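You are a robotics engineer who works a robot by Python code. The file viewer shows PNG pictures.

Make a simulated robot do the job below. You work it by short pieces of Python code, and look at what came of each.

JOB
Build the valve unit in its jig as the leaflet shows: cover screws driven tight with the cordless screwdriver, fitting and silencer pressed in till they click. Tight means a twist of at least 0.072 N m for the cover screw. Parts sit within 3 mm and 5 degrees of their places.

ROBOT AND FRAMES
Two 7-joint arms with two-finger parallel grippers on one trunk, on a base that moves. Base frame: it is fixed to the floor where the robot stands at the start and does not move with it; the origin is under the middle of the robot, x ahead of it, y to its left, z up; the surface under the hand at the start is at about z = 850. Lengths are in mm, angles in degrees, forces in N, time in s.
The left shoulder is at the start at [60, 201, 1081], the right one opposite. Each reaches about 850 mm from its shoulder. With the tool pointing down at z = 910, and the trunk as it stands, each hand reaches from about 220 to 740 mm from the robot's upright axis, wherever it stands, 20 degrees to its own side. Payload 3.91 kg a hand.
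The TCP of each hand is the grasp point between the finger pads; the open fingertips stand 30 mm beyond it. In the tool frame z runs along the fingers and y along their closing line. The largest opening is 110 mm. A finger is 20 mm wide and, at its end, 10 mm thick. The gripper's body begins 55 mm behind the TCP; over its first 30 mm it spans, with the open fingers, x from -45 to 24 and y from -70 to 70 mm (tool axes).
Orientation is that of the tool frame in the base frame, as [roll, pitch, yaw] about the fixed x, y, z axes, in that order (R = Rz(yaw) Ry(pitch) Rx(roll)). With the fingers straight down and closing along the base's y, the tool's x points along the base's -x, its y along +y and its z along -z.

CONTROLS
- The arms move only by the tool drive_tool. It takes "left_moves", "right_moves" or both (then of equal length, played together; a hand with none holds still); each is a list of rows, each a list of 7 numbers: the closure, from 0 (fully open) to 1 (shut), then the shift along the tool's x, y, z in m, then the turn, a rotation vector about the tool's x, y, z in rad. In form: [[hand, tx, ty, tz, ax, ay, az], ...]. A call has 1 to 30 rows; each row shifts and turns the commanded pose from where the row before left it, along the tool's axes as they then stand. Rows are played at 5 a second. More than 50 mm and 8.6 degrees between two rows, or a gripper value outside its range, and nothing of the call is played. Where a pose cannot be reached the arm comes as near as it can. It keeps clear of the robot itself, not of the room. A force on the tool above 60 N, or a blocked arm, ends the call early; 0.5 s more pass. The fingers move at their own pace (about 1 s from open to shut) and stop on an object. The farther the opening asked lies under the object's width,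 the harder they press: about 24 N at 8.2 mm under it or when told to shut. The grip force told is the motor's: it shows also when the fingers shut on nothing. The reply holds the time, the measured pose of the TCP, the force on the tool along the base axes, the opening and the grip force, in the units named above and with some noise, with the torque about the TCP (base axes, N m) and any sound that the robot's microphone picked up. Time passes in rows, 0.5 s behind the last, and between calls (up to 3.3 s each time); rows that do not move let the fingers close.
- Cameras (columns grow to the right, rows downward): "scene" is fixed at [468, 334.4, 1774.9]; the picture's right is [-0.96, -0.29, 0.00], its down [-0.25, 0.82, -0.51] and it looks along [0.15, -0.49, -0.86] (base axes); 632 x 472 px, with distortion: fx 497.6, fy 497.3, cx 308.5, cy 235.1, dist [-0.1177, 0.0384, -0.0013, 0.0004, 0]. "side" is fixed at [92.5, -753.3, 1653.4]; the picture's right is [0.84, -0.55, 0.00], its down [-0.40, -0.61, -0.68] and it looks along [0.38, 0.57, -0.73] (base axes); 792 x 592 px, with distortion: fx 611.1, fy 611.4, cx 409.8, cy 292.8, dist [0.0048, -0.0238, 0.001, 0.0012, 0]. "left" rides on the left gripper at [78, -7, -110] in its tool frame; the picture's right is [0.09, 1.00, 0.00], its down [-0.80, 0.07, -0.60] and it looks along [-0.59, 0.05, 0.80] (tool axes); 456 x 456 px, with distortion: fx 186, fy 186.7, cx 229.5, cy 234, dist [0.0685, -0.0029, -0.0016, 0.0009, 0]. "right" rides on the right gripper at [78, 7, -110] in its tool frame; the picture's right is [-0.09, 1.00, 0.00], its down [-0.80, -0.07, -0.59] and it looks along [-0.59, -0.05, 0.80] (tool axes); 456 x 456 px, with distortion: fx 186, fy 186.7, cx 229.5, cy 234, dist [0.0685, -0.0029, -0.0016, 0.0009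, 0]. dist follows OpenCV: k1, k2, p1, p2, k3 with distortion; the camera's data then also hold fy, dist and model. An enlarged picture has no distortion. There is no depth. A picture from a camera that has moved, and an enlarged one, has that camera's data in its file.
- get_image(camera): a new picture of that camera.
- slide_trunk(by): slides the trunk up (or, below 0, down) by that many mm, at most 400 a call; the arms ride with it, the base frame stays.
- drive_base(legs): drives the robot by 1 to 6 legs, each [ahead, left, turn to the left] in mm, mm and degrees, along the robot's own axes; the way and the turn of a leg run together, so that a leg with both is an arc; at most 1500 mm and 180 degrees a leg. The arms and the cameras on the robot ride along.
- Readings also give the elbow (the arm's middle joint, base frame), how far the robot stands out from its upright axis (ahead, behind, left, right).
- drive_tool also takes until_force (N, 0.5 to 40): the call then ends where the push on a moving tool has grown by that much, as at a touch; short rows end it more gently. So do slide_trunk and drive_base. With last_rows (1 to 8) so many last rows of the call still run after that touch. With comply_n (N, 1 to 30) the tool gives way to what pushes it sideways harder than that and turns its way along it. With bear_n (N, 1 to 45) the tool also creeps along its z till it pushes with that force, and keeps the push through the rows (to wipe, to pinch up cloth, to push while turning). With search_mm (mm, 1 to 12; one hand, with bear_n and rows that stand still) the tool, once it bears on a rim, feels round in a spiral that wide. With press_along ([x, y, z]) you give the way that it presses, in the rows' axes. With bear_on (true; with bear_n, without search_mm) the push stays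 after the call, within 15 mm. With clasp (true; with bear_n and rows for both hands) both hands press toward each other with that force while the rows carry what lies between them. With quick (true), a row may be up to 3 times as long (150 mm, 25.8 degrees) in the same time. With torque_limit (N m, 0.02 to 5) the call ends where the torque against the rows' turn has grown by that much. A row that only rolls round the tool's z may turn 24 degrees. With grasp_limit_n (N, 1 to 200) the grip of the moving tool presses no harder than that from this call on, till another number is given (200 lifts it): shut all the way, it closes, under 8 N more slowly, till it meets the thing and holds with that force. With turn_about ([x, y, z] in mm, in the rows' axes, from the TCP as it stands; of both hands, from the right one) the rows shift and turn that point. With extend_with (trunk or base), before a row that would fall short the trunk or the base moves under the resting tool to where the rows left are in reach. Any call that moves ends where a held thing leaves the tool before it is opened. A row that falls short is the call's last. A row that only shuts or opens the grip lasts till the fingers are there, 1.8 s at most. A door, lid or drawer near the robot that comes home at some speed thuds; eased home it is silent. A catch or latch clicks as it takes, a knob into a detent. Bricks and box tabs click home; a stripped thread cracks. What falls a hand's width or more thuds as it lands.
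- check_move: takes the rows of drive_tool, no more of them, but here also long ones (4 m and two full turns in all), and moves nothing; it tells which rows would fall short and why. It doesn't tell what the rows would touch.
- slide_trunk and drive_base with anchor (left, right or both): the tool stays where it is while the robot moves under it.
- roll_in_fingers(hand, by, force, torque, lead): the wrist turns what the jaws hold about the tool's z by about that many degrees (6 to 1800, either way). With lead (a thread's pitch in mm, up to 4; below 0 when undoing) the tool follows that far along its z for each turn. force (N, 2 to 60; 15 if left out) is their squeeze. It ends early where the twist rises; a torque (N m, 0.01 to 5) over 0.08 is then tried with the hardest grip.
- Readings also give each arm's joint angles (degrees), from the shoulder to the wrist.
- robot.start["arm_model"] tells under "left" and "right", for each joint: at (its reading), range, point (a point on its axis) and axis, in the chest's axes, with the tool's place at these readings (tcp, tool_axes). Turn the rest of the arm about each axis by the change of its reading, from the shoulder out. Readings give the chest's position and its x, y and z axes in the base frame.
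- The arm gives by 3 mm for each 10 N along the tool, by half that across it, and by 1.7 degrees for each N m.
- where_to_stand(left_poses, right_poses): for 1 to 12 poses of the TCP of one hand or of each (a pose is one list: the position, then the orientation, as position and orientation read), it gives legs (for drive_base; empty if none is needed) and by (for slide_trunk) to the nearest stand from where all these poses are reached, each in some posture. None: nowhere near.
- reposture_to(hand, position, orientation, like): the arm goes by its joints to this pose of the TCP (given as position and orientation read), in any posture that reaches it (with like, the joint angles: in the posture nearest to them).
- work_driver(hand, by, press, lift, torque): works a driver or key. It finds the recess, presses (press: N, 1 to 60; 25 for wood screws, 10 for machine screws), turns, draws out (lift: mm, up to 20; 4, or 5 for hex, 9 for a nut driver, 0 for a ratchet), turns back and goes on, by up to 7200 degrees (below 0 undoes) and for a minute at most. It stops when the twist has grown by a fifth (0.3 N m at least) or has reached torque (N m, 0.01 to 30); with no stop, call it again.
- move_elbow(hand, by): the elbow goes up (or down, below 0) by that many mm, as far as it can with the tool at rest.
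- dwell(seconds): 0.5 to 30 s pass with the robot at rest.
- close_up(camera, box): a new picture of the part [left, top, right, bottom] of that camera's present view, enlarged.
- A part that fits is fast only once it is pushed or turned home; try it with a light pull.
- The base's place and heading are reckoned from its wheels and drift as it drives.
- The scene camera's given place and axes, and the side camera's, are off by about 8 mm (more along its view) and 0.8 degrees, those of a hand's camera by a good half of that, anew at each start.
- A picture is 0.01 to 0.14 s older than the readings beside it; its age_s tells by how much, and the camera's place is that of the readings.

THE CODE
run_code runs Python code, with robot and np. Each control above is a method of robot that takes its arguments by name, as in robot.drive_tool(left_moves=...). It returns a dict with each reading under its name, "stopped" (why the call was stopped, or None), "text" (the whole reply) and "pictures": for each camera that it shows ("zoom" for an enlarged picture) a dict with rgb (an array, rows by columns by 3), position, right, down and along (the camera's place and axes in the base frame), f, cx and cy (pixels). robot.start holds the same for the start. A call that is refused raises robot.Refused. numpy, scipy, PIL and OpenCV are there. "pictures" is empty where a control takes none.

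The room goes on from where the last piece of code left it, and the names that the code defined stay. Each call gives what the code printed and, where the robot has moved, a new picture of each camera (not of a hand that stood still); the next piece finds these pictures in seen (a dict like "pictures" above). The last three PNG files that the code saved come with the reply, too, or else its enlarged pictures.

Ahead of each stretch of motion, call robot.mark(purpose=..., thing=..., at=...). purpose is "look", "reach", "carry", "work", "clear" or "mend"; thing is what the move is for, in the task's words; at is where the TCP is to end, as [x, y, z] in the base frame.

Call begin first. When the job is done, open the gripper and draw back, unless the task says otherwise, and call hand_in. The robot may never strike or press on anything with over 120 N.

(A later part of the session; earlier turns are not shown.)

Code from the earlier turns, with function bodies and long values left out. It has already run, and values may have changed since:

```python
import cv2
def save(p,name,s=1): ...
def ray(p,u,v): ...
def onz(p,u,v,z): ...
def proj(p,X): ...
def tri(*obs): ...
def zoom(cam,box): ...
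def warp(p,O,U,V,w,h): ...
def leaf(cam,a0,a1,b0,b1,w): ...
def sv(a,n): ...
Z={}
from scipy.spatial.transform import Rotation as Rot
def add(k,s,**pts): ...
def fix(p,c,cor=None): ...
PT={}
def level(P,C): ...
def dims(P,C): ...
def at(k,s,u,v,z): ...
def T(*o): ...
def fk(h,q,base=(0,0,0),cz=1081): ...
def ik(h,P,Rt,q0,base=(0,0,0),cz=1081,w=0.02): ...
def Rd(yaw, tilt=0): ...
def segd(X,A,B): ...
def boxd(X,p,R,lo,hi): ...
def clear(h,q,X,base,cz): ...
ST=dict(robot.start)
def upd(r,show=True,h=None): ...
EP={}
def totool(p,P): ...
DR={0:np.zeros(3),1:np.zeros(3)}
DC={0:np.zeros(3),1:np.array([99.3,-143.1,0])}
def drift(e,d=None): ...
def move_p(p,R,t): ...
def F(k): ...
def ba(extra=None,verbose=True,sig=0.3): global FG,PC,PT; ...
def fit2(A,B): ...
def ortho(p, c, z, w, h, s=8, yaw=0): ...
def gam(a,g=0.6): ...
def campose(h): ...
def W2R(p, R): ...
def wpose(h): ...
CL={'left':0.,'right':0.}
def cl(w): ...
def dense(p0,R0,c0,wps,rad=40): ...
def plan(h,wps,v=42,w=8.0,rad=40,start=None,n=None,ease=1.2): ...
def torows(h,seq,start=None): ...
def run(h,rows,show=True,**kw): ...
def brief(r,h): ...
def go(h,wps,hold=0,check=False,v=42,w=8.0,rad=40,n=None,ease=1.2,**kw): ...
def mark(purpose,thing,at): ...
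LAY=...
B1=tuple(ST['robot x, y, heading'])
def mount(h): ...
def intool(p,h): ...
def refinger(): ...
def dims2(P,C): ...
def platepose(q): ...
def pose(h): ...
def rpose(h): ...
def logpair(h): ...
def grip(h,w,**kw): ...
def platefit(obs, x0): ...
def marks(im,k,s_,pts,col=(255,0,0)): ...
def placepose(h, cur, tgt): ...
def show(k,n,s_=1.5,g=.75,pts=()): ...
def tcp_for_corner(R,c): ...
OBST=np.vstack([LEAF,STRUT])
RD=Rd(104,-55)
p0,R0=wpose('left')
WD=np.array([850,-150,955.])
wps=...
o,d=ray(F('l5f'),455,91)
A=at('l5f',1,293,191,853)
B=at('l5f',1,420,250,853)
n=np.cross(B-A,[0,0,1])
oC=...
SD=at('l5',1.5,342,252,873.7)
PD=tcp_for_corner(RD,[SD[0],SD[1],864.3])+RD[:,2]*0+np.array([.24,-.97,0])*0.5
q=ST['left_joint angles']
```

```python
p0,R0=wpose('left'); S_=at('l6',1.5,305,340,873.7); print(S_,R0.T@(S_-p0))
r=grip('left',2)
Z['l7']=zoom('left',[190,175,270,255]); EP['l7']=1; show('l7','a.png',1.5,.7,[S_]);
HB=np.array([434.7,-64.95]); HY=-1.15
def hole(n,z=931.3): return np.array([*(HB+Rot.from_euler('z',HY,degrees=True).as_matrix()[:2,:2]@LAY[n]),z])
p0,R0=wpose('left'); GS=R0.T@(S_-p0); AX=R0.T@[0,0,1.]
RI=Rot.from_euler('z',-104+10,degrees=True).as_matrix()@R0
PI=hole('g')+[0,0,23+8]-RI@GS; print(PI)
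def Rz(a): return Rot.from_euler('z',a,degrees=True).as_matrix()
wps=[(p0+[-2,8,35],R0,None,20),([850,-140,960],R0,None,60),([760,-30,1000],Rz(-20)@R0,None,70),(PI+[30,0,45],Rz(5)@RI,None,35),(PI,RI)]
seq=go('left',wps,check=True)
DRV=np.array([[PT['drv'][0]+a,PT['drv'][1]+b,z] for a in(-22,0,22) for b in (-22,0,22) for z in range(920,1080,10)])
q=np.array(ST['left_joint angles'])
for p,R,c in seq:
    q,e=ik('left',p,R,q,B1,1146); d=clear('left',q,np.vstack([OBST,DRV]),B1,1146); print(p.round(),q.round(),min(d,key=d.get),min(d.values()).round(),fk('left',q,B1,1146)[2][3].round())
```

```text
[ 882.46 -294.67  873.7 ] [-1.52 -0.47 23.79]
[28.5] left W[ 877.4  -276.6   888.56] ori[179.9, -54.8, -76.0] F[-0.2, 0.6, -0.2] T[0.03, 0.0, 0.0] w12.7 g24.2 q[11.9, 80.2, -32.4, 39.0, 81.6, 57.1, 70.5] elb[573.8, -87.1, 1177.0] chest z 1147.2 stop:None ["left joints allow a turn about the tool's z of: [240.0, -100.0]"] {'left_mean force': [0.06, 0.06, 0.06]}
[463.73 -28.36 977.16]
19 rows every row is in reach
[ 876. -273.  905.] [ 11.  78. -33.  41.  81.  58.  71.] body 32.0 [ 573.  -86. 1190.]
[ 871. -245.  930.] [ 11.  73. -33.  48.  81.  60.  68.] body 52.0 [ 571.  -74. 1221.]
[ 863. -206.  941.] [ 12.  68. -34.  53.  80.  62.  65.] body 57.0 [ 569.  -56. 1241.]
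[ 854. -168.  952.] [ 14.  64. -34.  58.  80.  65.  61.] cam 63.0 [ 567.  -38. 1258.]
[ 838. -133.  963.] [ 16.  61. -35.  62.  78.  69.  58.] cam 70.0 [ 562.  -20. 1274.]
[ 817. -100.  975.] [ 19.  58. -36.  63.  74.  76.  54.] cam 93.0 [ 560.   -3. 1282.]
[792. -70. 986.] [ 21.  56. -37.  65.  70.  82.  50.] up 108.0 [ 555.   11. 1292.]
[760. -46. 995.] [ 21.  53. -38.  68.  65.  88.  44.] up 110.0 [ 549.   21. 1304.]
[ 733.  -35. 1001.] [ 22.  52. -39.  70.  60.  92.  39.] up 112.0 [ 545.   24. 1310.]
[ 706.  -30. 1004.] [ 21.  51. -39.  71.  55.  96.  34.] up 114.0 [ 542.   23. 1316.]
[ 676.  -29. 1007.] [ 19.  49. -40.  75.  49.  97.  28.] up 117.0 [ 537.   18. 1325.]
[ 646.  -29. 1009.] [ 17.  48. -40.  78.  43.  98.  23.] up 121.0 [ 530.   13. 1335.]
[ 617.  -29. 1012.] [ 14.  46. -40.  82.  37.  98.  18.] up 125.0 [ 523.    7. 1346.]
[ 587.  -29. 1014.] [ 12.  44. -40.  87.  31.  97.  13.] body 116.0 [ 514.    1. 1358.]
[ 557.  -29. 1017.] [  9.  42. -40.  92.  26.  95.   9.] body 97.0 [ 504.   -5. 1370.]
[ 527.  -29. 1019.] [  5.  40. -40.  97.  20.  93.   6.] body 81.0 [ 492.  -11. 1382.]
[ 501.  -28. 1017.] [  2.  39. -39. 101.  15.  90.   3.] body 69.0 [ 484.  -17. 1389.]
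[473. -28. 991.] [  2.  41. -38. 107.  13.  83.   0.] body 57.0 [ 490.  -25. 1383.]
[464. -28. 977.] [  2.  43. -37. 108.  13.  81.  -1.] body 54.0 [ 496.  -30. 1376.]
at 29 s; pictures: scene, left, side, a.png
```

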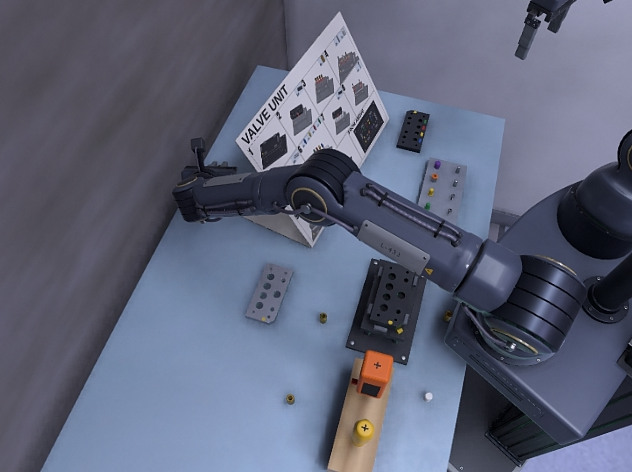

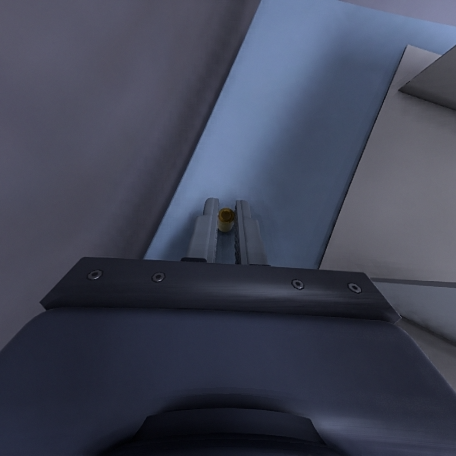

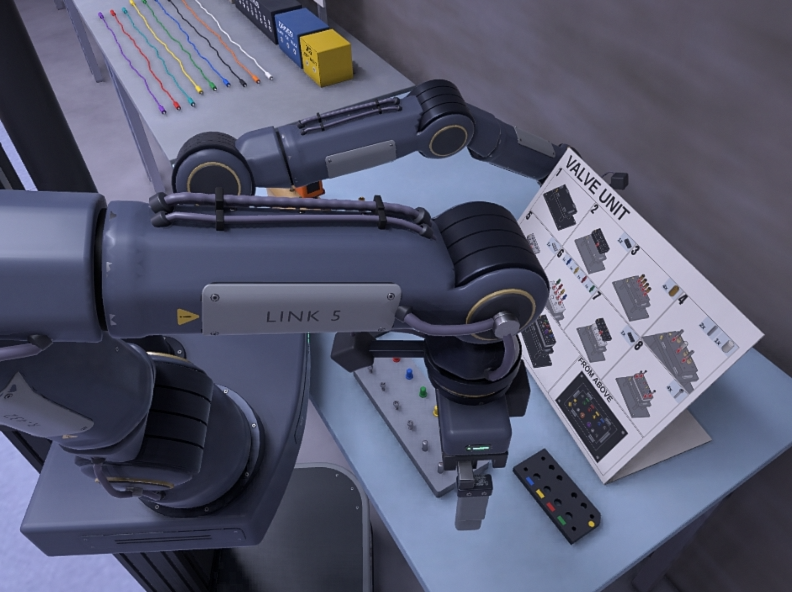

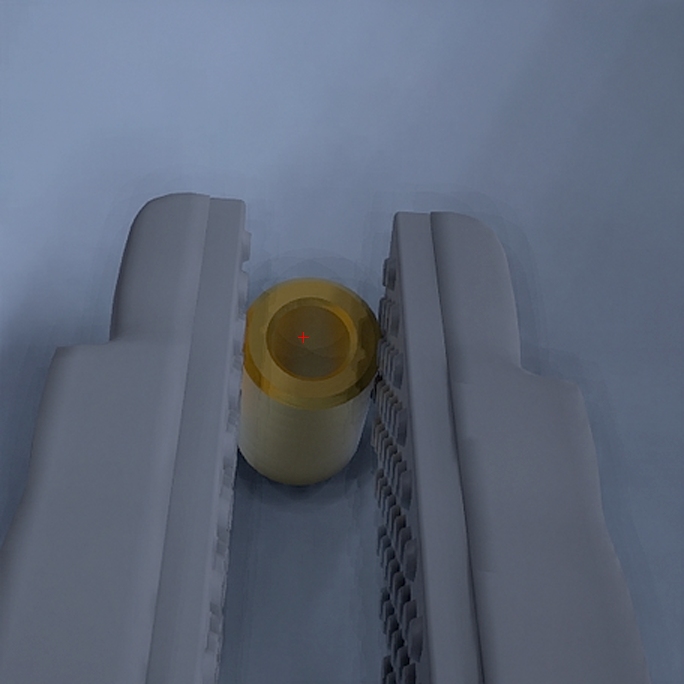

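```python
S_=at('l7',1.5,310,338,873.7); GS=R0.T@(S_-p0); print(GS)
mark('carry','sleeve',PI-[0,0,19])
r=go('left',wps)
Z['l8']=zoom('left',[180,150,280,250]); EP['l8']=1; p,R=wpose('left'); show('l8','a.png',2,.65,[p+R@GS]+[hole(n) for n in ('g','r','d1','s1','s2','f','dot')]);
Z['c8']=zoom('scene',[345,270,440,341]); show('c8','b.png',1.5,.7,[p+R@GS,p+R@(GS-23*AX),hole('g')]);
```

```text
[-1.31  0.05 23.83]
[32.8] left W[463.65 -26.77 975.96] ori[-179.6, -54.7, -170.5] F[0.1, -0.3, -0.7] T[-0.03, -0.01, 0.03] w12.7 g24.3 q[0.9, 43.5, -39.5, 108.4, 14.2, 80.6, -3.3] elb[492.7, -37.1, 1377.6] chest z 1144.6 stop:None ["left joints allow a turn about the tool's z of: [250.0, -220.0]"] {}
at 33 s; pictures: scene, left, side, a.png, b.png
```

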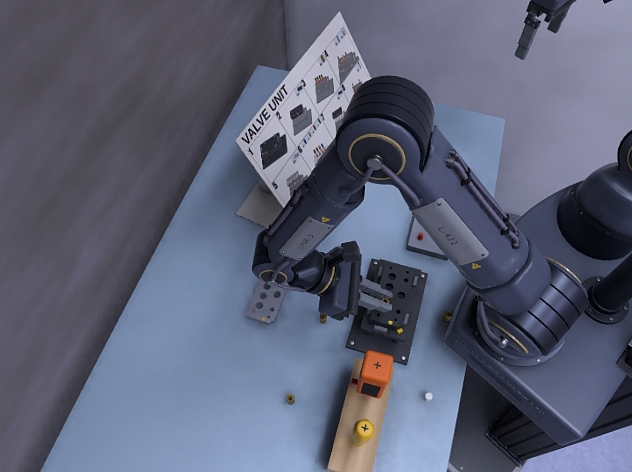

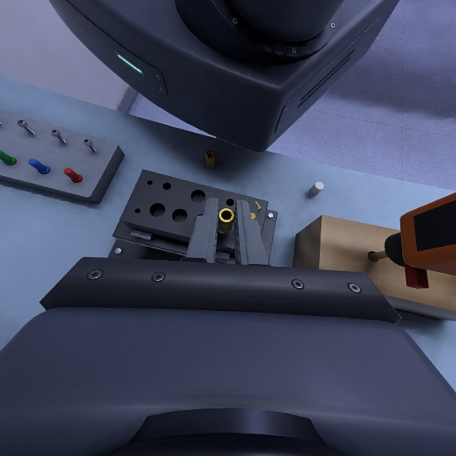

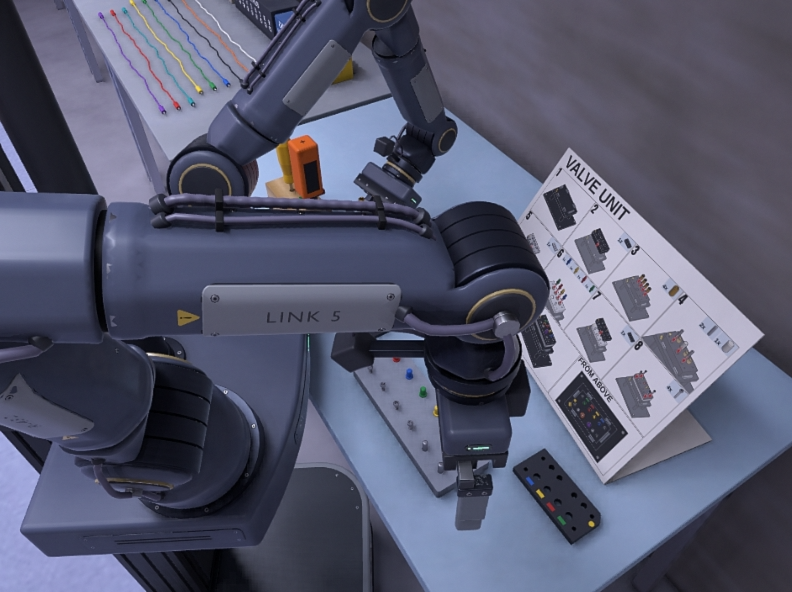

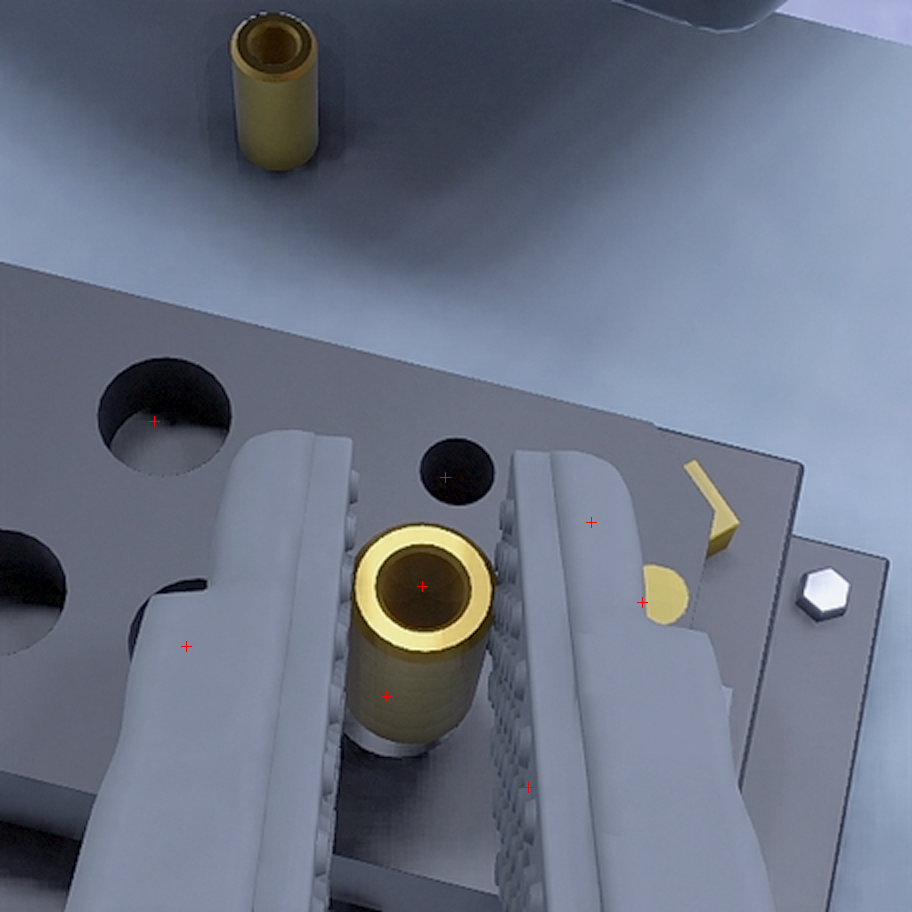

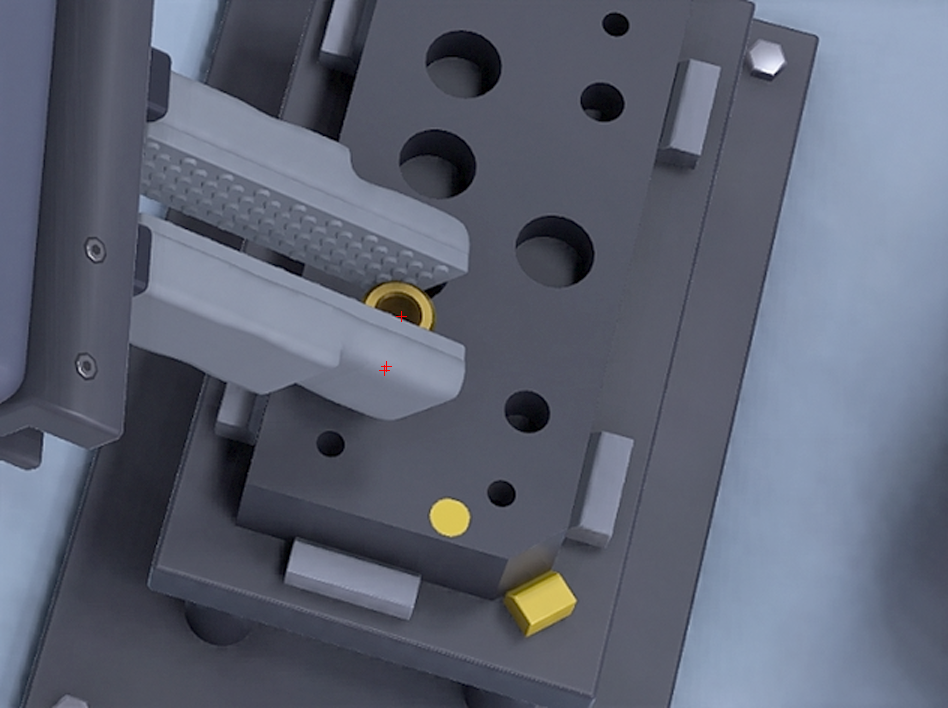

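```python
from scipy.optimize import minimize
from scipy.ndimage import map_coordinates, gaussian_filter
RAD_B={'g':7.25,'r':7.25,'y':7.25,'b':7.25,'f':7.3,'d1':4.15,'d2':4.15,'s1':2.5,'s2':2.5,'s3':2.5,'s4':2.5,'dot':3.5}
TH=np.linspace(0,2*np.pi,64,endpoint=False); UC=np.stack([np.cos(TH),np.sin(TH),0*TH],1)
def gray(k,s=1.0): return gaussian_filter(np.sqrt(Z[k]['rgb'].astype(float)),(s,s,0))
def fitcirc(k,C,rad,rng=3,freez=False,yaw=False,dr=0.22,cap=1.2):
    # C: centres (n,3) ; returns the common shift [dx,dy,dz,dyaw]
    p=F(k); G=gray(k,0.8); C=np.array(C,float); rad=np.array(rad,float); m=C.mean(0)
    def sc(x):
        c=(C-m)@Rz(x[3]).T+m+x[:3]
        v=[]
        for s_ in(-dr,dr):
            uv=proj(p,c[:,None]+(rad[:,None,None]+s_)*UC[None])
            v.append(np.stack([map_coordinates(G[...,j],[uv[...,1],uv[...,0]],order=1,mode='nearest') for j in range(3)],-1))
        d=np.linalg.norm(v[1]-v[0],axis=-1)
        return -(np.tanh(d/cap).mean(1)*np.sqrt(rad)).sum()/np.sqrt(rad).sum()
    g=np.arange(-rng,rng+.01,.3); best=min(((sc(np.array([a,b,0,0])),a,b) for a in g for b in g))
    fr=[0,1]+([2] if freez else [])+([3] if yaw else [])
    def full(y):
        x=np.zeros(4); x[fr]=y; return x
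    y0=np.array([best[1],best[2],0,0])[fr]
    s=minimize(lambda y:sc(full(y)),y0,method='Nelder-Mead',options=dict(initial_simplex=np.vstack([y0,y0+0.3*np.eye(len(fr))]),xatol=.01,fatol=1e-5))
    x=full(s.x); return x,-s.fun,(C-m)@Rz(x[3]).T+m+x[:3]
def rings(im,k,s_,C,rad,col=(255,0,0)):
    for c,r_ in zip(C,rad):
        for u,v in (proj(F(k),np.array(c)+r_*UC[::2])+.5)*s_-.5: cv2.circle(im,(int(round(u)),int(round(v))),1,col,-1)
Z['l8b']=zoom('left',[125,150,275,265]); EP['l8b']=1
ns=['y','b','f','d1','d2','s3','s4','g','r']
for fz in (False,True):
    x,sc_,C=fitcirc('l8b',[hole(n) for n in ns],[RAD_B[n] for n in ns],freez=fz,yaw=True); print(x,sc_,C[ns.index('g')])
im=show('l8b','a.png',2.5,.65); rings(im,'l8b',2.5,C,[RAD_B[n] for n in ns])
p,R=wpose('left'); top=p+R@GS; print('top',top,'axis',R@AX)
rings(im,'l8b',2.5,[top,top-22*(R@AX)],[6,7],(0,255,0)); sv(im,'a.png')
```

```text
[-0.71  0.84  0.   -0.03] 0.8305096362046432 [444.67 -31.32 931.3 ]
[-0.49  0.92  0.51 -0.03] 0.8322800989542364 [444.89 -31.24 931.81]
top [445.24 -29.94 961.11] axis [-0.    0.01  1.  ]
at 33 s; pictures: a.png
```

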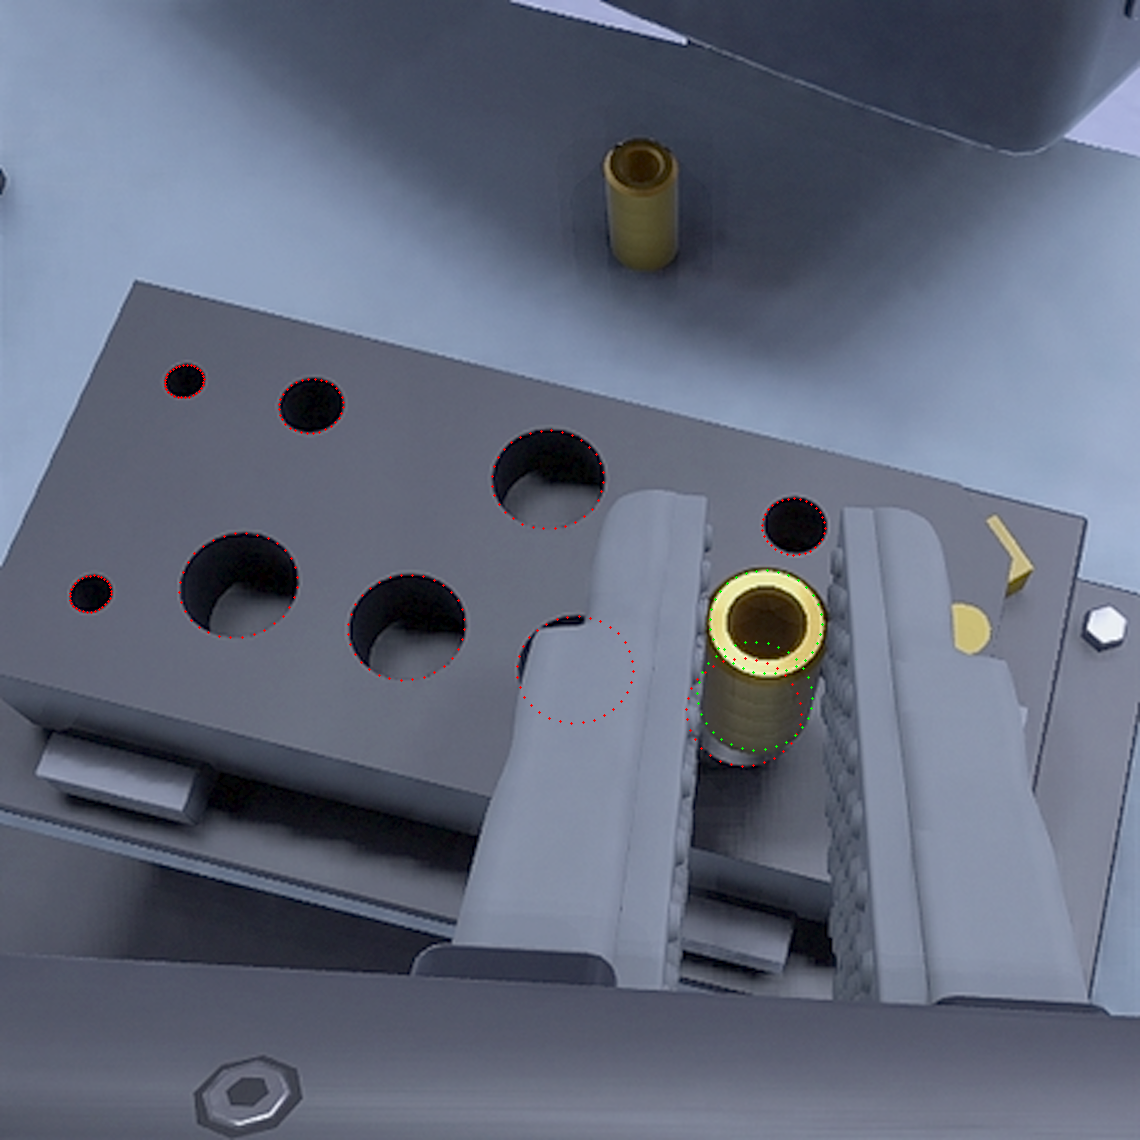

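```python
def upright(R,ax):
    a=R@ax; v=np.cross(a,[0,0,1.]); return Rot.from_rotvec(v).as_matrix()@R
tg=C[ns.index('g')]; Rn=upright(R,AX)
P=tg+[0,0,23]-Rn@GS   # sleeve's foot level with the rim
print(P)
r=go('left',[(P+[0,0,3],Rn,None,1),(P+[0,0,-13],Rn)],v=2,until_force=5)
p,R=wpose('left'); print('foot',p+R@(GS-23*AX)-tg)
```

```text
[463.31 -28.15 969.67]
[35.5] left W[461.7  -29.36 960.37] ori[179.2, -54.3, -169.6] F[0.4, -0.6, 0.9] T[0.02, 0.02, 0.0] w12.7 g24.3 q[1.8, 45.8, -38.6, 108.4, 15.1, 78.1, -3.4] elb[503.6, -40.0, 1366.5] chest z 1144.5 stop:stopped in row 11 (left hand): the force on the tool changed by as much as was asked; the commanded pose now lies on the row's line, as far along as the tool got ["left joints allow a turn about the tool's z of: [250.0, -220.0]", "stopped in row 11 (left hand): the force on the tool changed by as much as was asked; the commanded pose now lies on the row's line, as far along as the tool got"] {}
foot [-1.29 -1.   -9.47]
at 35 s; pictures: scene, left, side
```

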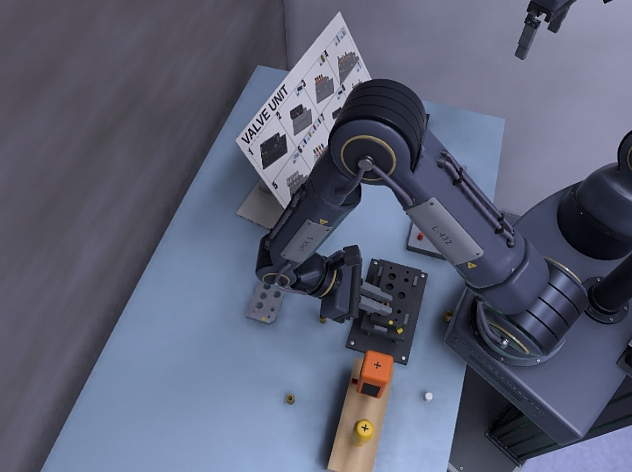

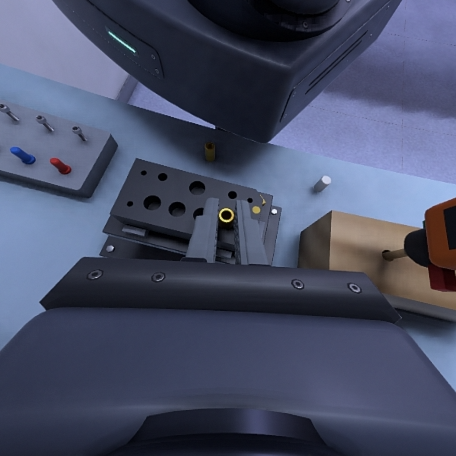

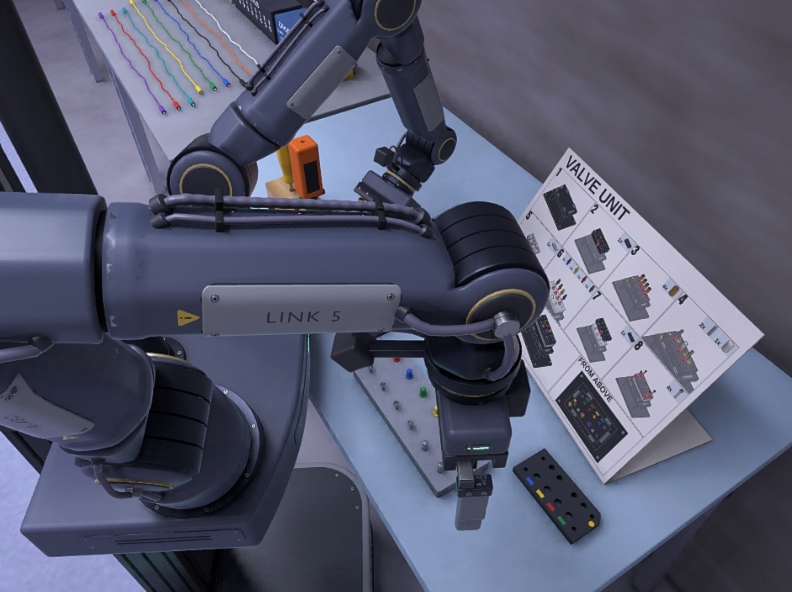

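```python
Z['l9']=zoom('left',[130,150,280,265]); EP['l9']=1
x,sc_,C=fitcirc('l9',[hole(n) for n in ns],[RAD_B[n] for n in ns],freez=True,yaw=True); print(x,sc_,C[ns.index('g')])
im=show('l9','a.png',2.5,.65); rings(im,'l9',2.5,C,[RAD_B[n] for n in ns])
p,R=wpose('left'); top=p+R@GS; print('top',top,'axis',R@AX)
rings(im,'l9',2.5,[top],[6],(0,255,0)); sv(im,'a.png')
Z['c9']=zoom('scene',[345,270,440,341]); show('c9','b.png',1.5,.7,[hole('g',943)]);
```

```text
[-0.66  0.33  2.5   0.4 ] 0.8471342999345481 [444.39 -31.75 933.8 ]
top [443.41 -32.37 945.34] axis [-0.01 -0.01  1.  ]
at 35 s; pictures: a.png, b.png
```

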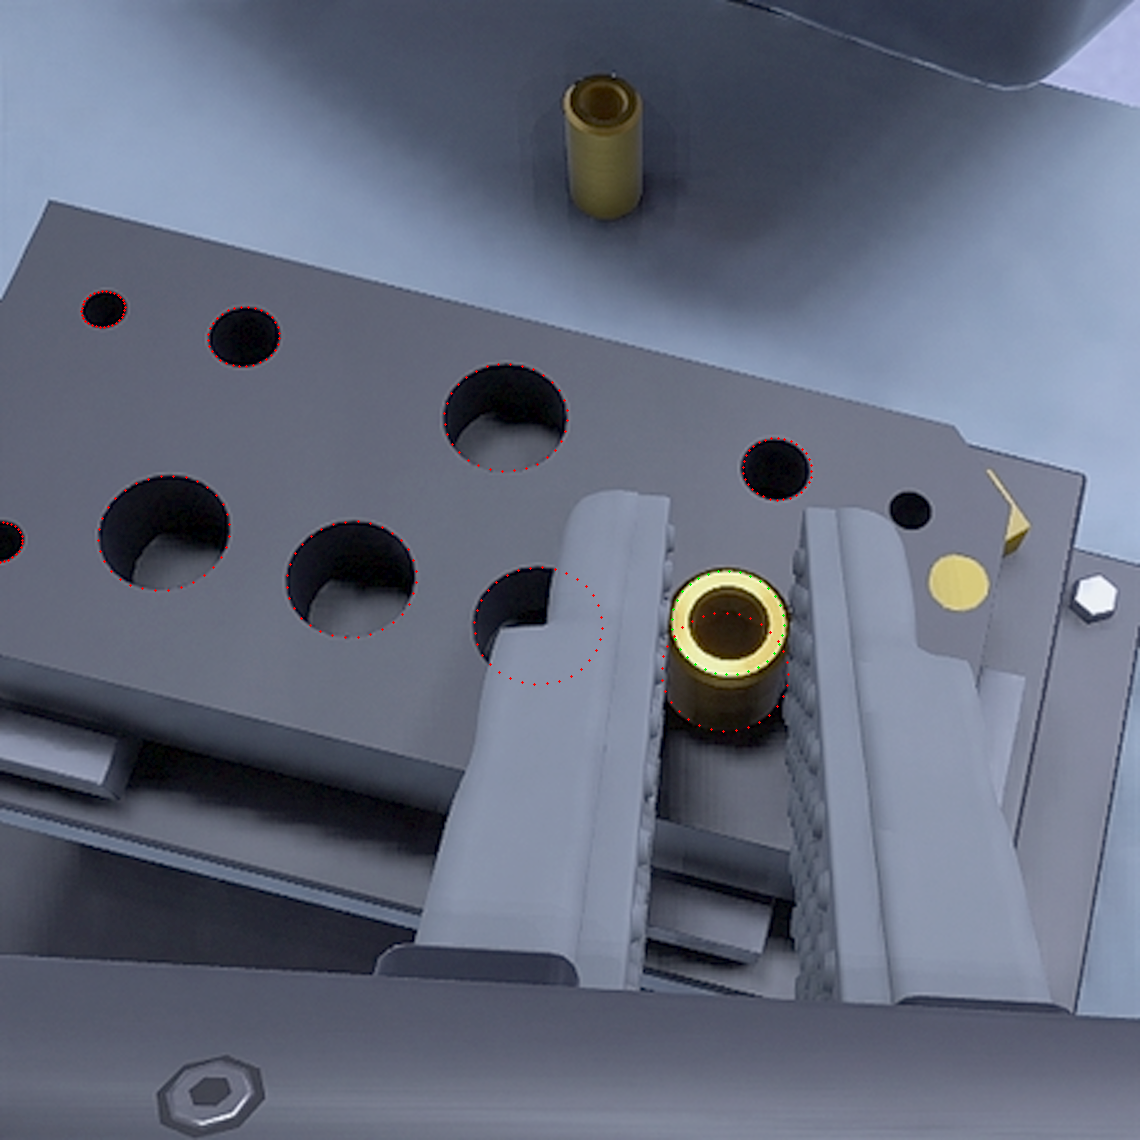

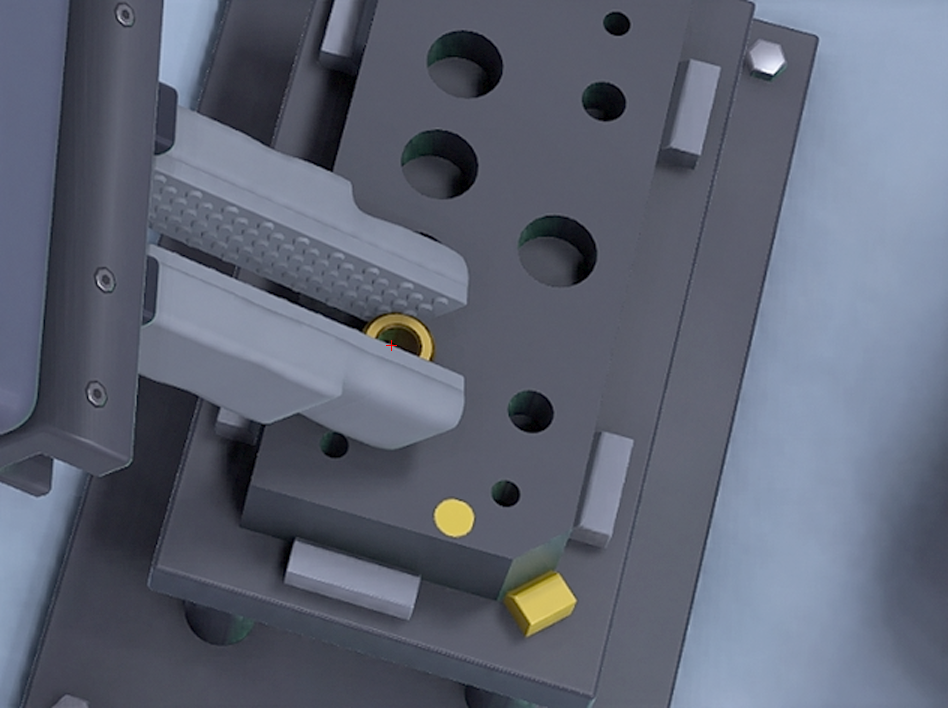

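```python
mark('clear','sleeve',p+[15,0,40])
r=grip('left',28)
p0,R0=wpose('left'); SB=PT['slB'].copy()
mark('reach','second sleeve',[SB[0],SB[1],894])
RV=Rd(88.8)
r=go('left',[(p0+[8,1,32],R0,None,20),([530,-15,1005],Rd(60,-20),cl(32),40),([SB[0],SB[1],965],RV,cl(32))])
def legto(x,y,h):
    x0,y0,h0=ST['robot x, y, heading']; a=np.radians(h-h0)/2
    d=Rz(-(h0+(h-h0)/2))[:2,:2]@np.array([x-x0,y-y0])/(np.sinc(a/np.pi)); return [float(d[0]),float(d[1]),float(h-h0)]
if not r['stopped']:
    r=upd(robot.drive_base(legs=[legto(30,-70,0)],anchor='left'))
```

```text
[36.0] left W[464.08 -28.89 957.55] ori[179.2, -54.3, -169.5] F[-0.1, -0.7, 0.5] T[-0.02, 0.01, -0.03] w27.6 g0.1 q[1.9, 46.0, -38.6, 108.2, 15.1, 78.2, -3.4] elb[505.3, -42.6, 1363.9] chest z 1144.6 stop:None ["left joints allow a turn about the tool's z of: [250.0, -220.0]"] {'left_mean force': [0.13, -0.03, -0.2]}
[39.1] left W[551.81  -7.93 968.05] ori[-180.0, 0.0, -91.2] F[0.0, -0.1, 0.2] T[0.0, 0.02, 0.0] w32.0 g0.0 q[-29.5, 35.3, -68.0, 125.0, 30.1, 32.0, 63.1] elb[401.2, -77.9, 1438.5] chest z 1144.3 stop:None ["left joints allow a turn about the tool's z of: [300.0, -140.0]"] {}
clock: 43.9 | left_position: [553.3, -9.4, 967.0] | left_orientation: [179.8, -0.2, -91.2] | left_force: [0.5, 0.3, -0.5] | left_torque: [-0.03, 0.01, 0.0] | left_grip_width: 32.0 | left_finger_force: 0.0 | left_joint angles: [-46.5, 64.5, -50.1, 84.5, 31.6, 53.6, 84.2] | left_elbow: [299.6, -28.1, 1357.4] | right_position: [386.9, -336.7, 1189.0] | right_orientation: [180.0, 0.0, 179.6] | right_force: [-0.5, 0.4, -0.9] | right_torque: [-0.02, -0.03, 0.01] | right_grip_width: 110.1 | right_finger_force: 0.0 | right_joint angles: [4.7, -0.7, 9.6, 105.8, -20.4, 77.3, 10.0] | right_elbow: [82.7, -389.2, 1463.9] | robot x, y, heading: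 [31.3, -70.0, -0.4] | chest position: [32.0, -71.2, 1145.4] | stopped: None
at 44 s; pictures: scene, right, left, side
```

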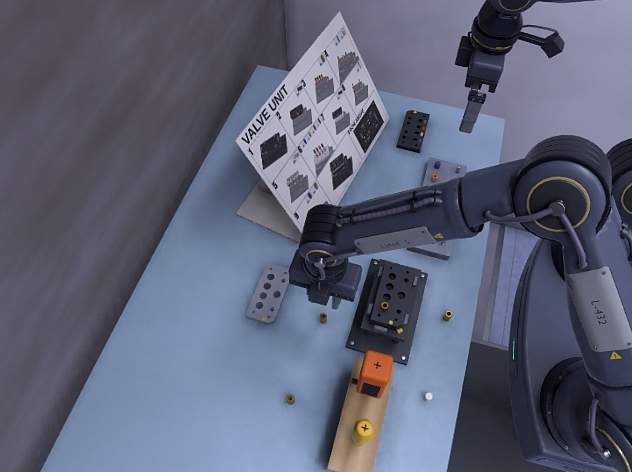

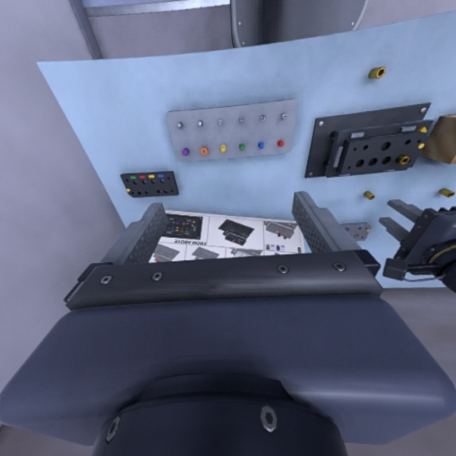

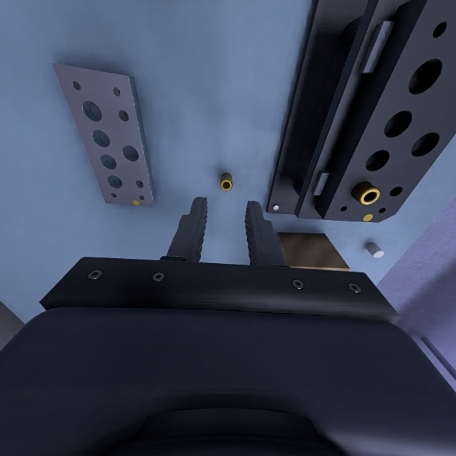

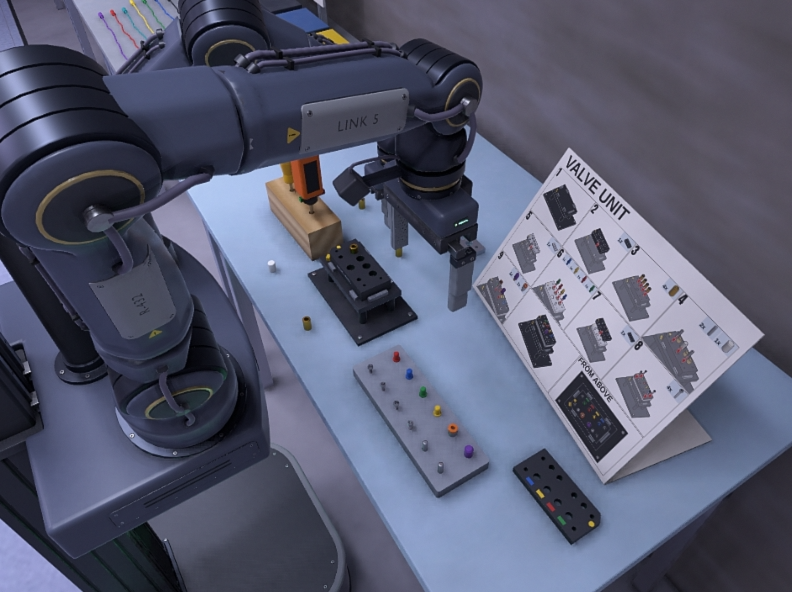

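```python
DR[2]=np.zeros(3); DC[2]=np.array([31.3,-70,0]); EPOCH=2
logpair('right'); logpair('left')
NZ=[0]
def shot(h,X,half):
    # enlarged picture round the world points X
    c=h[0] if h in('left','right') else {'scene':'c','side':'s'}[h]
    NZ[0]+=1; k=f'{c}z{NZ[0]}'; Z[k]=robot.get_image(camera=h)['pictures'][h]; EP[k]=EPOCH
    uv=proj(F(k),np.atleast_2d(X)); lo=uv.min(0)-half; hi=uv.max(0)+half; H,W=Z[k]['rgb'].shape[:2]
    Z[k]=zoom(h,[max(0,lo[0]),max(0,lo[1]),min(W,hi[0]),min(H,hi[1])]); return k
RAD_M={'g':7.5,'r':7.5,'y':7.5,'b':7.5,'f':7.5,'d1':4.3,'d2':4.3,'s1':3,'s2':3,'s3':3,'s4':3,'dot':3.5}
mn=['g','r','y','b','f','d1','d2','s1','s2','s3','s4','dot']
k=shot('left',[PT['m_'+n] for n in mn],12); print('L mid',fitcirc(k,[PT['m_'+n] for n in mn],[RAD_M[n] for n in mn],rng=5,freez=False,yaw=True)[:2])
bn=['r','y','b','f','d1','d2','s1','s2','s3','dot']
k=shot('left',[hole(n) for n in bn],15); print('L body',fitcirc(k,[hole(n) for n in bn],[RAD_B[n] for n in bn],rng=5,freez=False,yaw=True)[:2])
k=shot('right',[hole(n) for n in bn],12); print('R body',fitcirc(k,[hole(n) for n in bn],[RAD_B[n] for n in bn],rng=5,yaw=True,dr=.35)[:2])
RAD_C={'g':5.2,'r':5.2,'y':5.2,'b':5.2,'fit':4.1,'sil':4.1,'d1':4.3,'d2':4.3,'s1':2.8,'s2':2.8,'s3':2.8,'s4':2.8,'dot':3.5}
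cn=list(RAD_C)
k=shot('right',[PT['c_'+n] for n in cn],12); print('R cover',fitcirc(k,[PT['c_'+n] for n in cn],[RAD_C[n] for n in cn],rng=5,yaw=True,dr=.35)[:2])
for cam in('scene','side'):
    k=shot(cam,[hole(n) for n in bn],12); print(cam,'body',fitcirc(k,[hole(n) for n in bn],[RAD_B[n] for n in bn],rng=2,yaw=True)[:2])
SLV=[(0,6.0),(0,4.6),(-1,7.0)]
def findtop(h,X,rg,rng=4,half=28,name=None,ax=(0,0,1)):
    k=shot(h,X,half); x,sc_,C=fitcirc(k,[np.array(X)+np.array(ax)*dz for dz,_ in rg],[r_ for _,r_ in rg],rng=rng,dr=.18)
    im=gam(cv2.resize(Z[k]['rgb'],None,fx=1.,fy=1.),.7); rings(im,k,1,C,[r_ for _,r_ in rg]); VIS.append(cv2.resize(im,(456,456)))
    return np.array(X)+x[:3],sc_
VIS=[]
def vis():
    global VIS
    if VIS: sv(np.hstack(VIS[-4:]),'v.png')
    VIS=[]
X,sc_=findtop('left',SB,SLV); print(X-SB,sc_); vis()
```

```text
L mid (array([-0.08,  3.37,  0.  ,  0.27]), np.float64(0.8543832001234033))
L body (array([0.21, 2.59, 0.  , 0.87]), np.float64(0.9476019608280405))
R body (array([1.79, 4.23, 0.  , 0.53]), np.float64(0.9690387621866875))
R cover (array([3.52, 2.25, 0.  , 0.18]), np.float64(0.9457058455427221))
scene body (array([-0.38, -0.02,  0.  ,  0.4 ]), np.float64(0.9579277365535641))
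side body (array([-0.12,  0.93,  0.  ,  0.43]), np.float64(0.9606960305214094))
[0.53 3.16 0.  ] 0.9754070200908234
at 44 s; pictures: v.png
```

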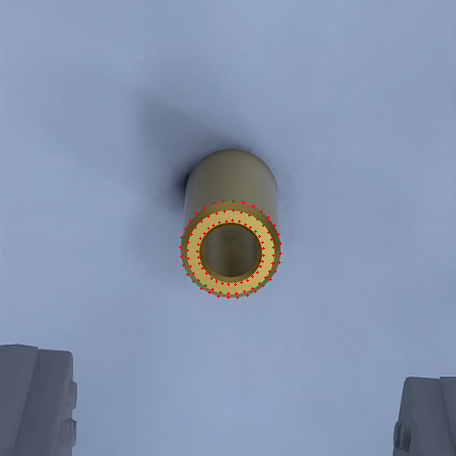

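```python
DR[2]=np.array([-1.0,-1.6,-0.2]); HB=HB+[-0.3,0.3]; HY=-0.75
def mpose(h):
    c,C=campose(h); t,M=mount(h); R=C@M.T; return c-R@t,R
EST={h:mpose(h) for h in('left','right')}
def pose(h): return EST[h]
def filt(h,rows,r,al=0.35):
    p,R=EST[h]; path=[(p,R)]
    for w in rows:
        p=p+R@np.array(w[1:4])*1000; R=R@Rot.from_rotvec(w[4:7]).as_matrix(); path.append((p,R))
    m,M=mpose(h)
    if r['stopped']:
        best=None
        for (a,A),(b,B) in zip(path,path[1:]):
            t=np.clip((m-a)@(b-a)/max((b-a)@(b-a),1e-9),0,1); q=a+t*(b-a); d=np.linalg.norm(m-q)
            if best is None or d<=best[0]+1e-6: best=(d,q,B)
        _,p,R=best
    if np.linalg.norm(m-p)>4: al=1.0
    EST[h]=(p+al*(m-p),Rot.from_rotvec(al*Rot.from_matrix(M@R.T).as_rotvec()).as_matrix()@R)
    return m-p
def run(h,rows,show=True,al=0.35,**kw):
    for i in range(0,len(rows),30):
        r=upd(robot.drive_tool(**{h+'_moves':rows[i:i+30]},**kw),False); CL[h]=rows[i:i+30][-1][0]
        inn=filt(h,rows[i:i+30],r,1.0 if 'bear_n' in kw else al)
        if r['stopped']: break
    logpair(h)
    if show: brief(r,h,inn)
    return r
def brief(r,h,inn=None):
    known=('clock','left_','right_','trunk travel','robot x','stands out','chest','left joints','right joints','stopped')
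    ex=[l for l in r['text'].split('\n') if not l.startswith(known)]
    p,R=wpose(h)
    print(f"[{r['clock']}] {h} W{p} inn{inn} F{r.get(h+'_mean force',r[h+'_force'])} w{r[h+'_grip_width']} g{r[h+'_finger_force']} q{np.round(r[h+'_joint angles']).astype(int)} stop:{str(r['stopped'])[:230]}",ex or '')
def shot(h,X,half):
    c=h[0] if h in('left','right') else {'scene':'c','side':'s'}[h]
    NZ[0]+=1; k=f'{c}z{NZ[0]}'; EP[k]=EPOCH
    def own(p):
        if c in 'lr':
            p=dict(p); t,M=mount(h); q,R=EST[h]; p['position']=q+R@t; p['right'],p['down'],p['along']=(R@M).T
        return p
    Z[k]=own(robot.get_image(camera=h)['pictures'][h])
    uv=proj(F(k),np.atleast_2d(X)); lo=uv.min(0)-half; hi=uv.max(0)+half; H,W=Z[k]['rgb'].shape[:2]
    Z[k]=own(zoom(h,[max(0,lo[0]),max(0,lo[1]),min(W,hi[0]),min(H,hi[1])])); return k
HELD={}
def pick(h,X,rg,R,depth,dia,L,fine=True,wo=None):
    P=np.array(X)+[0,0,30-depth]
    r=go(h,[(P+[0,0,14],R,None if wo is None else cl(wo),8),(P,R)],v=22)
    if r['stopped']: return r
    X1,s1=findtop(h,X,rg,rng=2.5); p,Q=wpose(h); g=Q.T@(X1-p); print('before closing, top in tool',g,round(s1,2))
    if abs(g[1])>2.0 or abs(g[0])>3: print('OFF CENTRE'); return None
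    r=grip(h,max(dia-11,0))
    p,Q=wpose(h); X2=p+Q@np.array([g[0],0,g[2]]); X2[2]=X[2]
    X2,s2=findtop(h,X2,rg,rng=1.2); g=Q.T@(X2-p); print('held top in tool',g,round(s2,2))
    HELD[h]=dict(G=g,AX=Q.T@[0,0,1.],L=L,rg=rg); return r
def over(h,tg,gap,yawR=None):
    H=HELD[h]; R=upright(wpose(h)[1] if yawR is None else yawR,H['AX']); return np.array(tg)+[0,0,H['L']+gap]-R@H['G'],R
X,sc_=findtop('left',SB,SLV); print(X-SB,sc_)
r=pick('left',X,SLV,RV,8.5,14,23.2)
if r and not r['stopped'] and r['left_grip_width']>10:
    P,R=over('left',hole('r'),6,RV); mark('carry','second sleeve',P-[0,0,17]); p0,_=wpose('left')
    r=go('left',[([p0[0],p0[1],1000],R,None,45),([P[0],P[1],1000],R,None,18),(P,R)],v=36)
vis()
```

```text
[-0.24 -0.26  0.  ] 0.9752584621895054
[45.9] left W[551.68  -7.8  895.53] inn[-0.24  1.67  0.82] F[-0.2, 0.1, 0.5] w32.0 g0.0 q[-41  71 -45  85  35  45  81] stop:None 
before closing, top in tool [ 2.06 -1.23 21.79] 0.94
[46.6] left W[551.67  -7.49 895.73] inn[-0.05  0.91  0.56] F[0.54, 0.07, 0.14] w12.8 g22.4 q[-41  71 -45  85  34  45  82] stop:None 
held top in tool [ 1.81  0.33 21.98] 0.83
[48.7] left W[444.48 -52.18 982.51] inn[-1.27 -0.7   0.07] F[-1.0, -0.2, -0.5] w12.8 g22.1 q[-63  57 -51 105  33  46  89] stop:None
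at 49 s; pictures: scene, left, side, v.png
```

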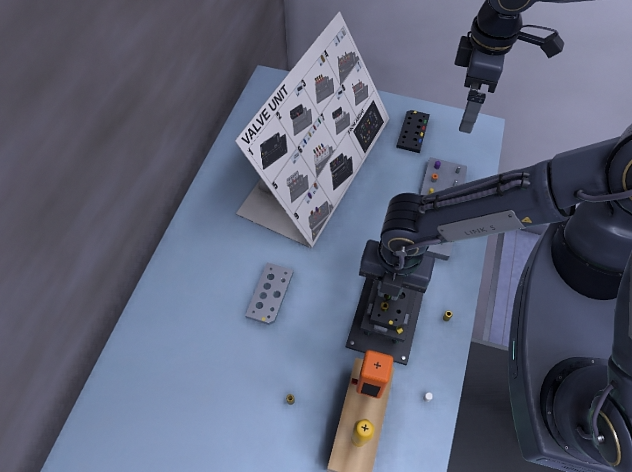

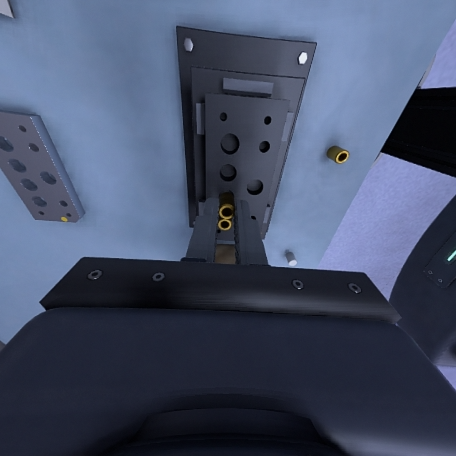

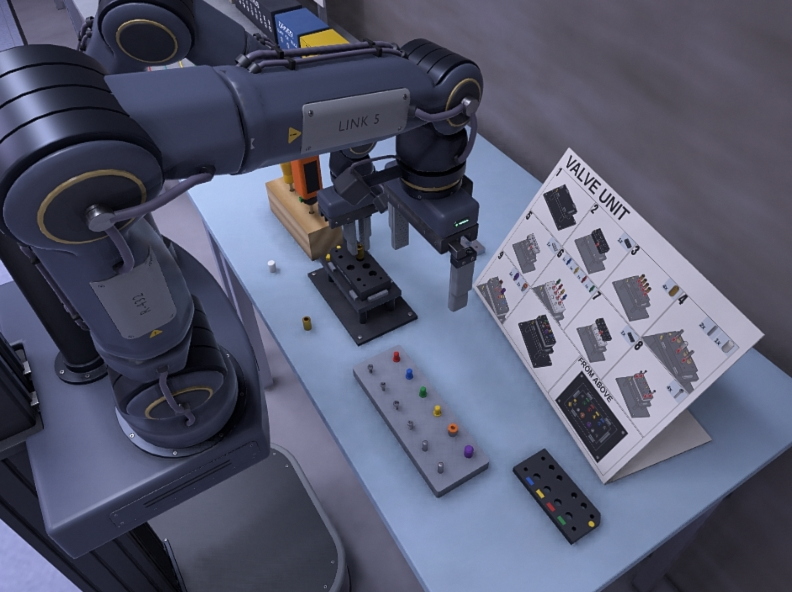

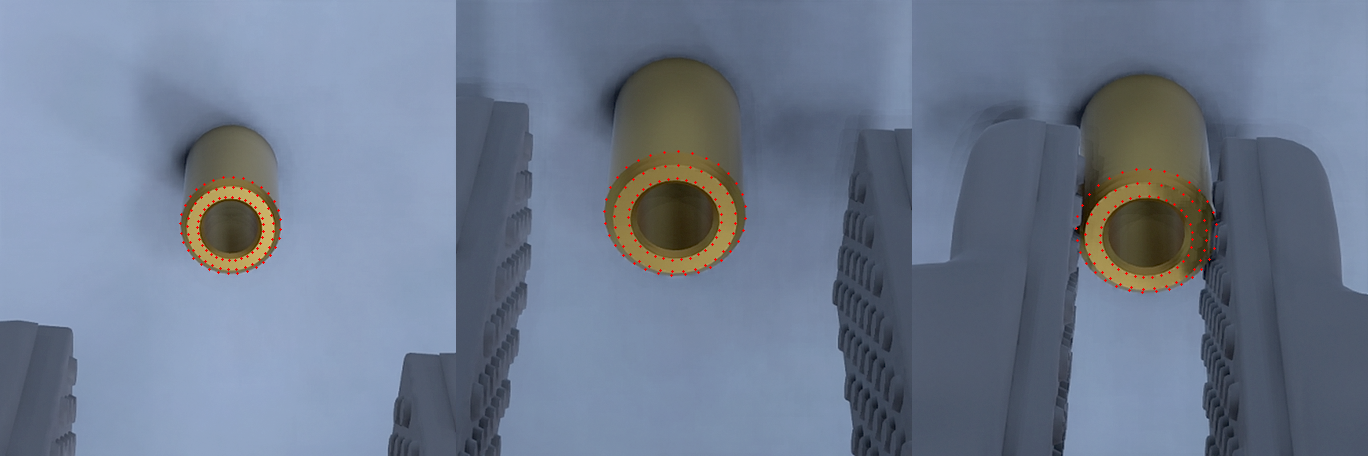

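```python
def aim(h,tname,names,RAD,z,tz=None,half=14,side=False):
    H=HELD[h]; p,R=wpose(h); top=p+R@H['G']; ax=R@H['AX']
    C0=np.array([hole(n,z) for n in names]); k=shot(h,np.vstack([C0,top]),half)
    x,sc_,C=fitcirc(k,C0,[RAD[n] for n in names],freez=True,yaw=True,rng=3)
    m=C0.mean(0); tg=Rz(x[3])@(hole(tname,z)-m)+m+x[:3]
    if tz is not None: tg[2]+=tz-z
    im=gam(cv2.resize(Z[k]['rgb'],None,fx=1.5,fy=1.5,interpolation=cv2.INTER_CUBIC),.7); rings(im,k,1.5,C,[RAD[n] for n in names])
    rg=H['rg']; k2=shot(h,top,26); y,s2,C2=fitcirc(k2,[top+ax*dz for dz,_ in rg],[r_ for _,r_ in rg],rng=1.2,dr=.18)
    top=top+y[:3]; H['G']=R.T@(top-p); foot=top-ax*H['L']
    i2=gam(cv2.resize(Z[k2]['rgb'],None,fx=1.5,fy=1.5,interpolation=cv2.INTER_CUBIC),.7); rings(i2,k2,1.5,C2,[r_ for _,r_ in rg],(0,255,0))
    if 'foot' in H: rings(i2,k2,1.5,[top-ax*H['foot'][0]],[H['foot'][1]],(0,255,255))
    ims=[im,i2]
    if side:
        k3=shot(side,hole(tname,z)+[0,0,12],22); i3=gam(Z[k3]['rgb'],.7)
        rings(i3,k3,1,[hole(tname,z)+[0,.8*(side=='side'),0]],[RAD.get(tname,4)]); 
        if 'foot' in H: rings(i3,k3,1,[top-ax*H['foot'][0]-x[:3]+[0,.8*(side=='side'),0]],[H['foot'][1]],(0,255,255))
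        ims.append(cv2.resize(i3,(int(i3.shape[1]*684/i3.shape[0]),684)))
    sv(np.hstack(ims),'aim.png'); print('holes',x,round(sc_,2),'held moved',y[:2],round(s2,2),'foot-target',foot-tg); return tg
HELD['left']['foot']=(22.2,7)
tg=aim('left','r',['y','b','f','d2','s3','s4'],RAD_B,931.3,side='side')
```

```text
holes [ 0.29 -0.24  0.8   0.21] 0.94 held moved [-0.09  0.02] 0.89 foot-target [-0.72 -0.06  5.23]
at 49 s; pictures: none, as the robot has not moved
```

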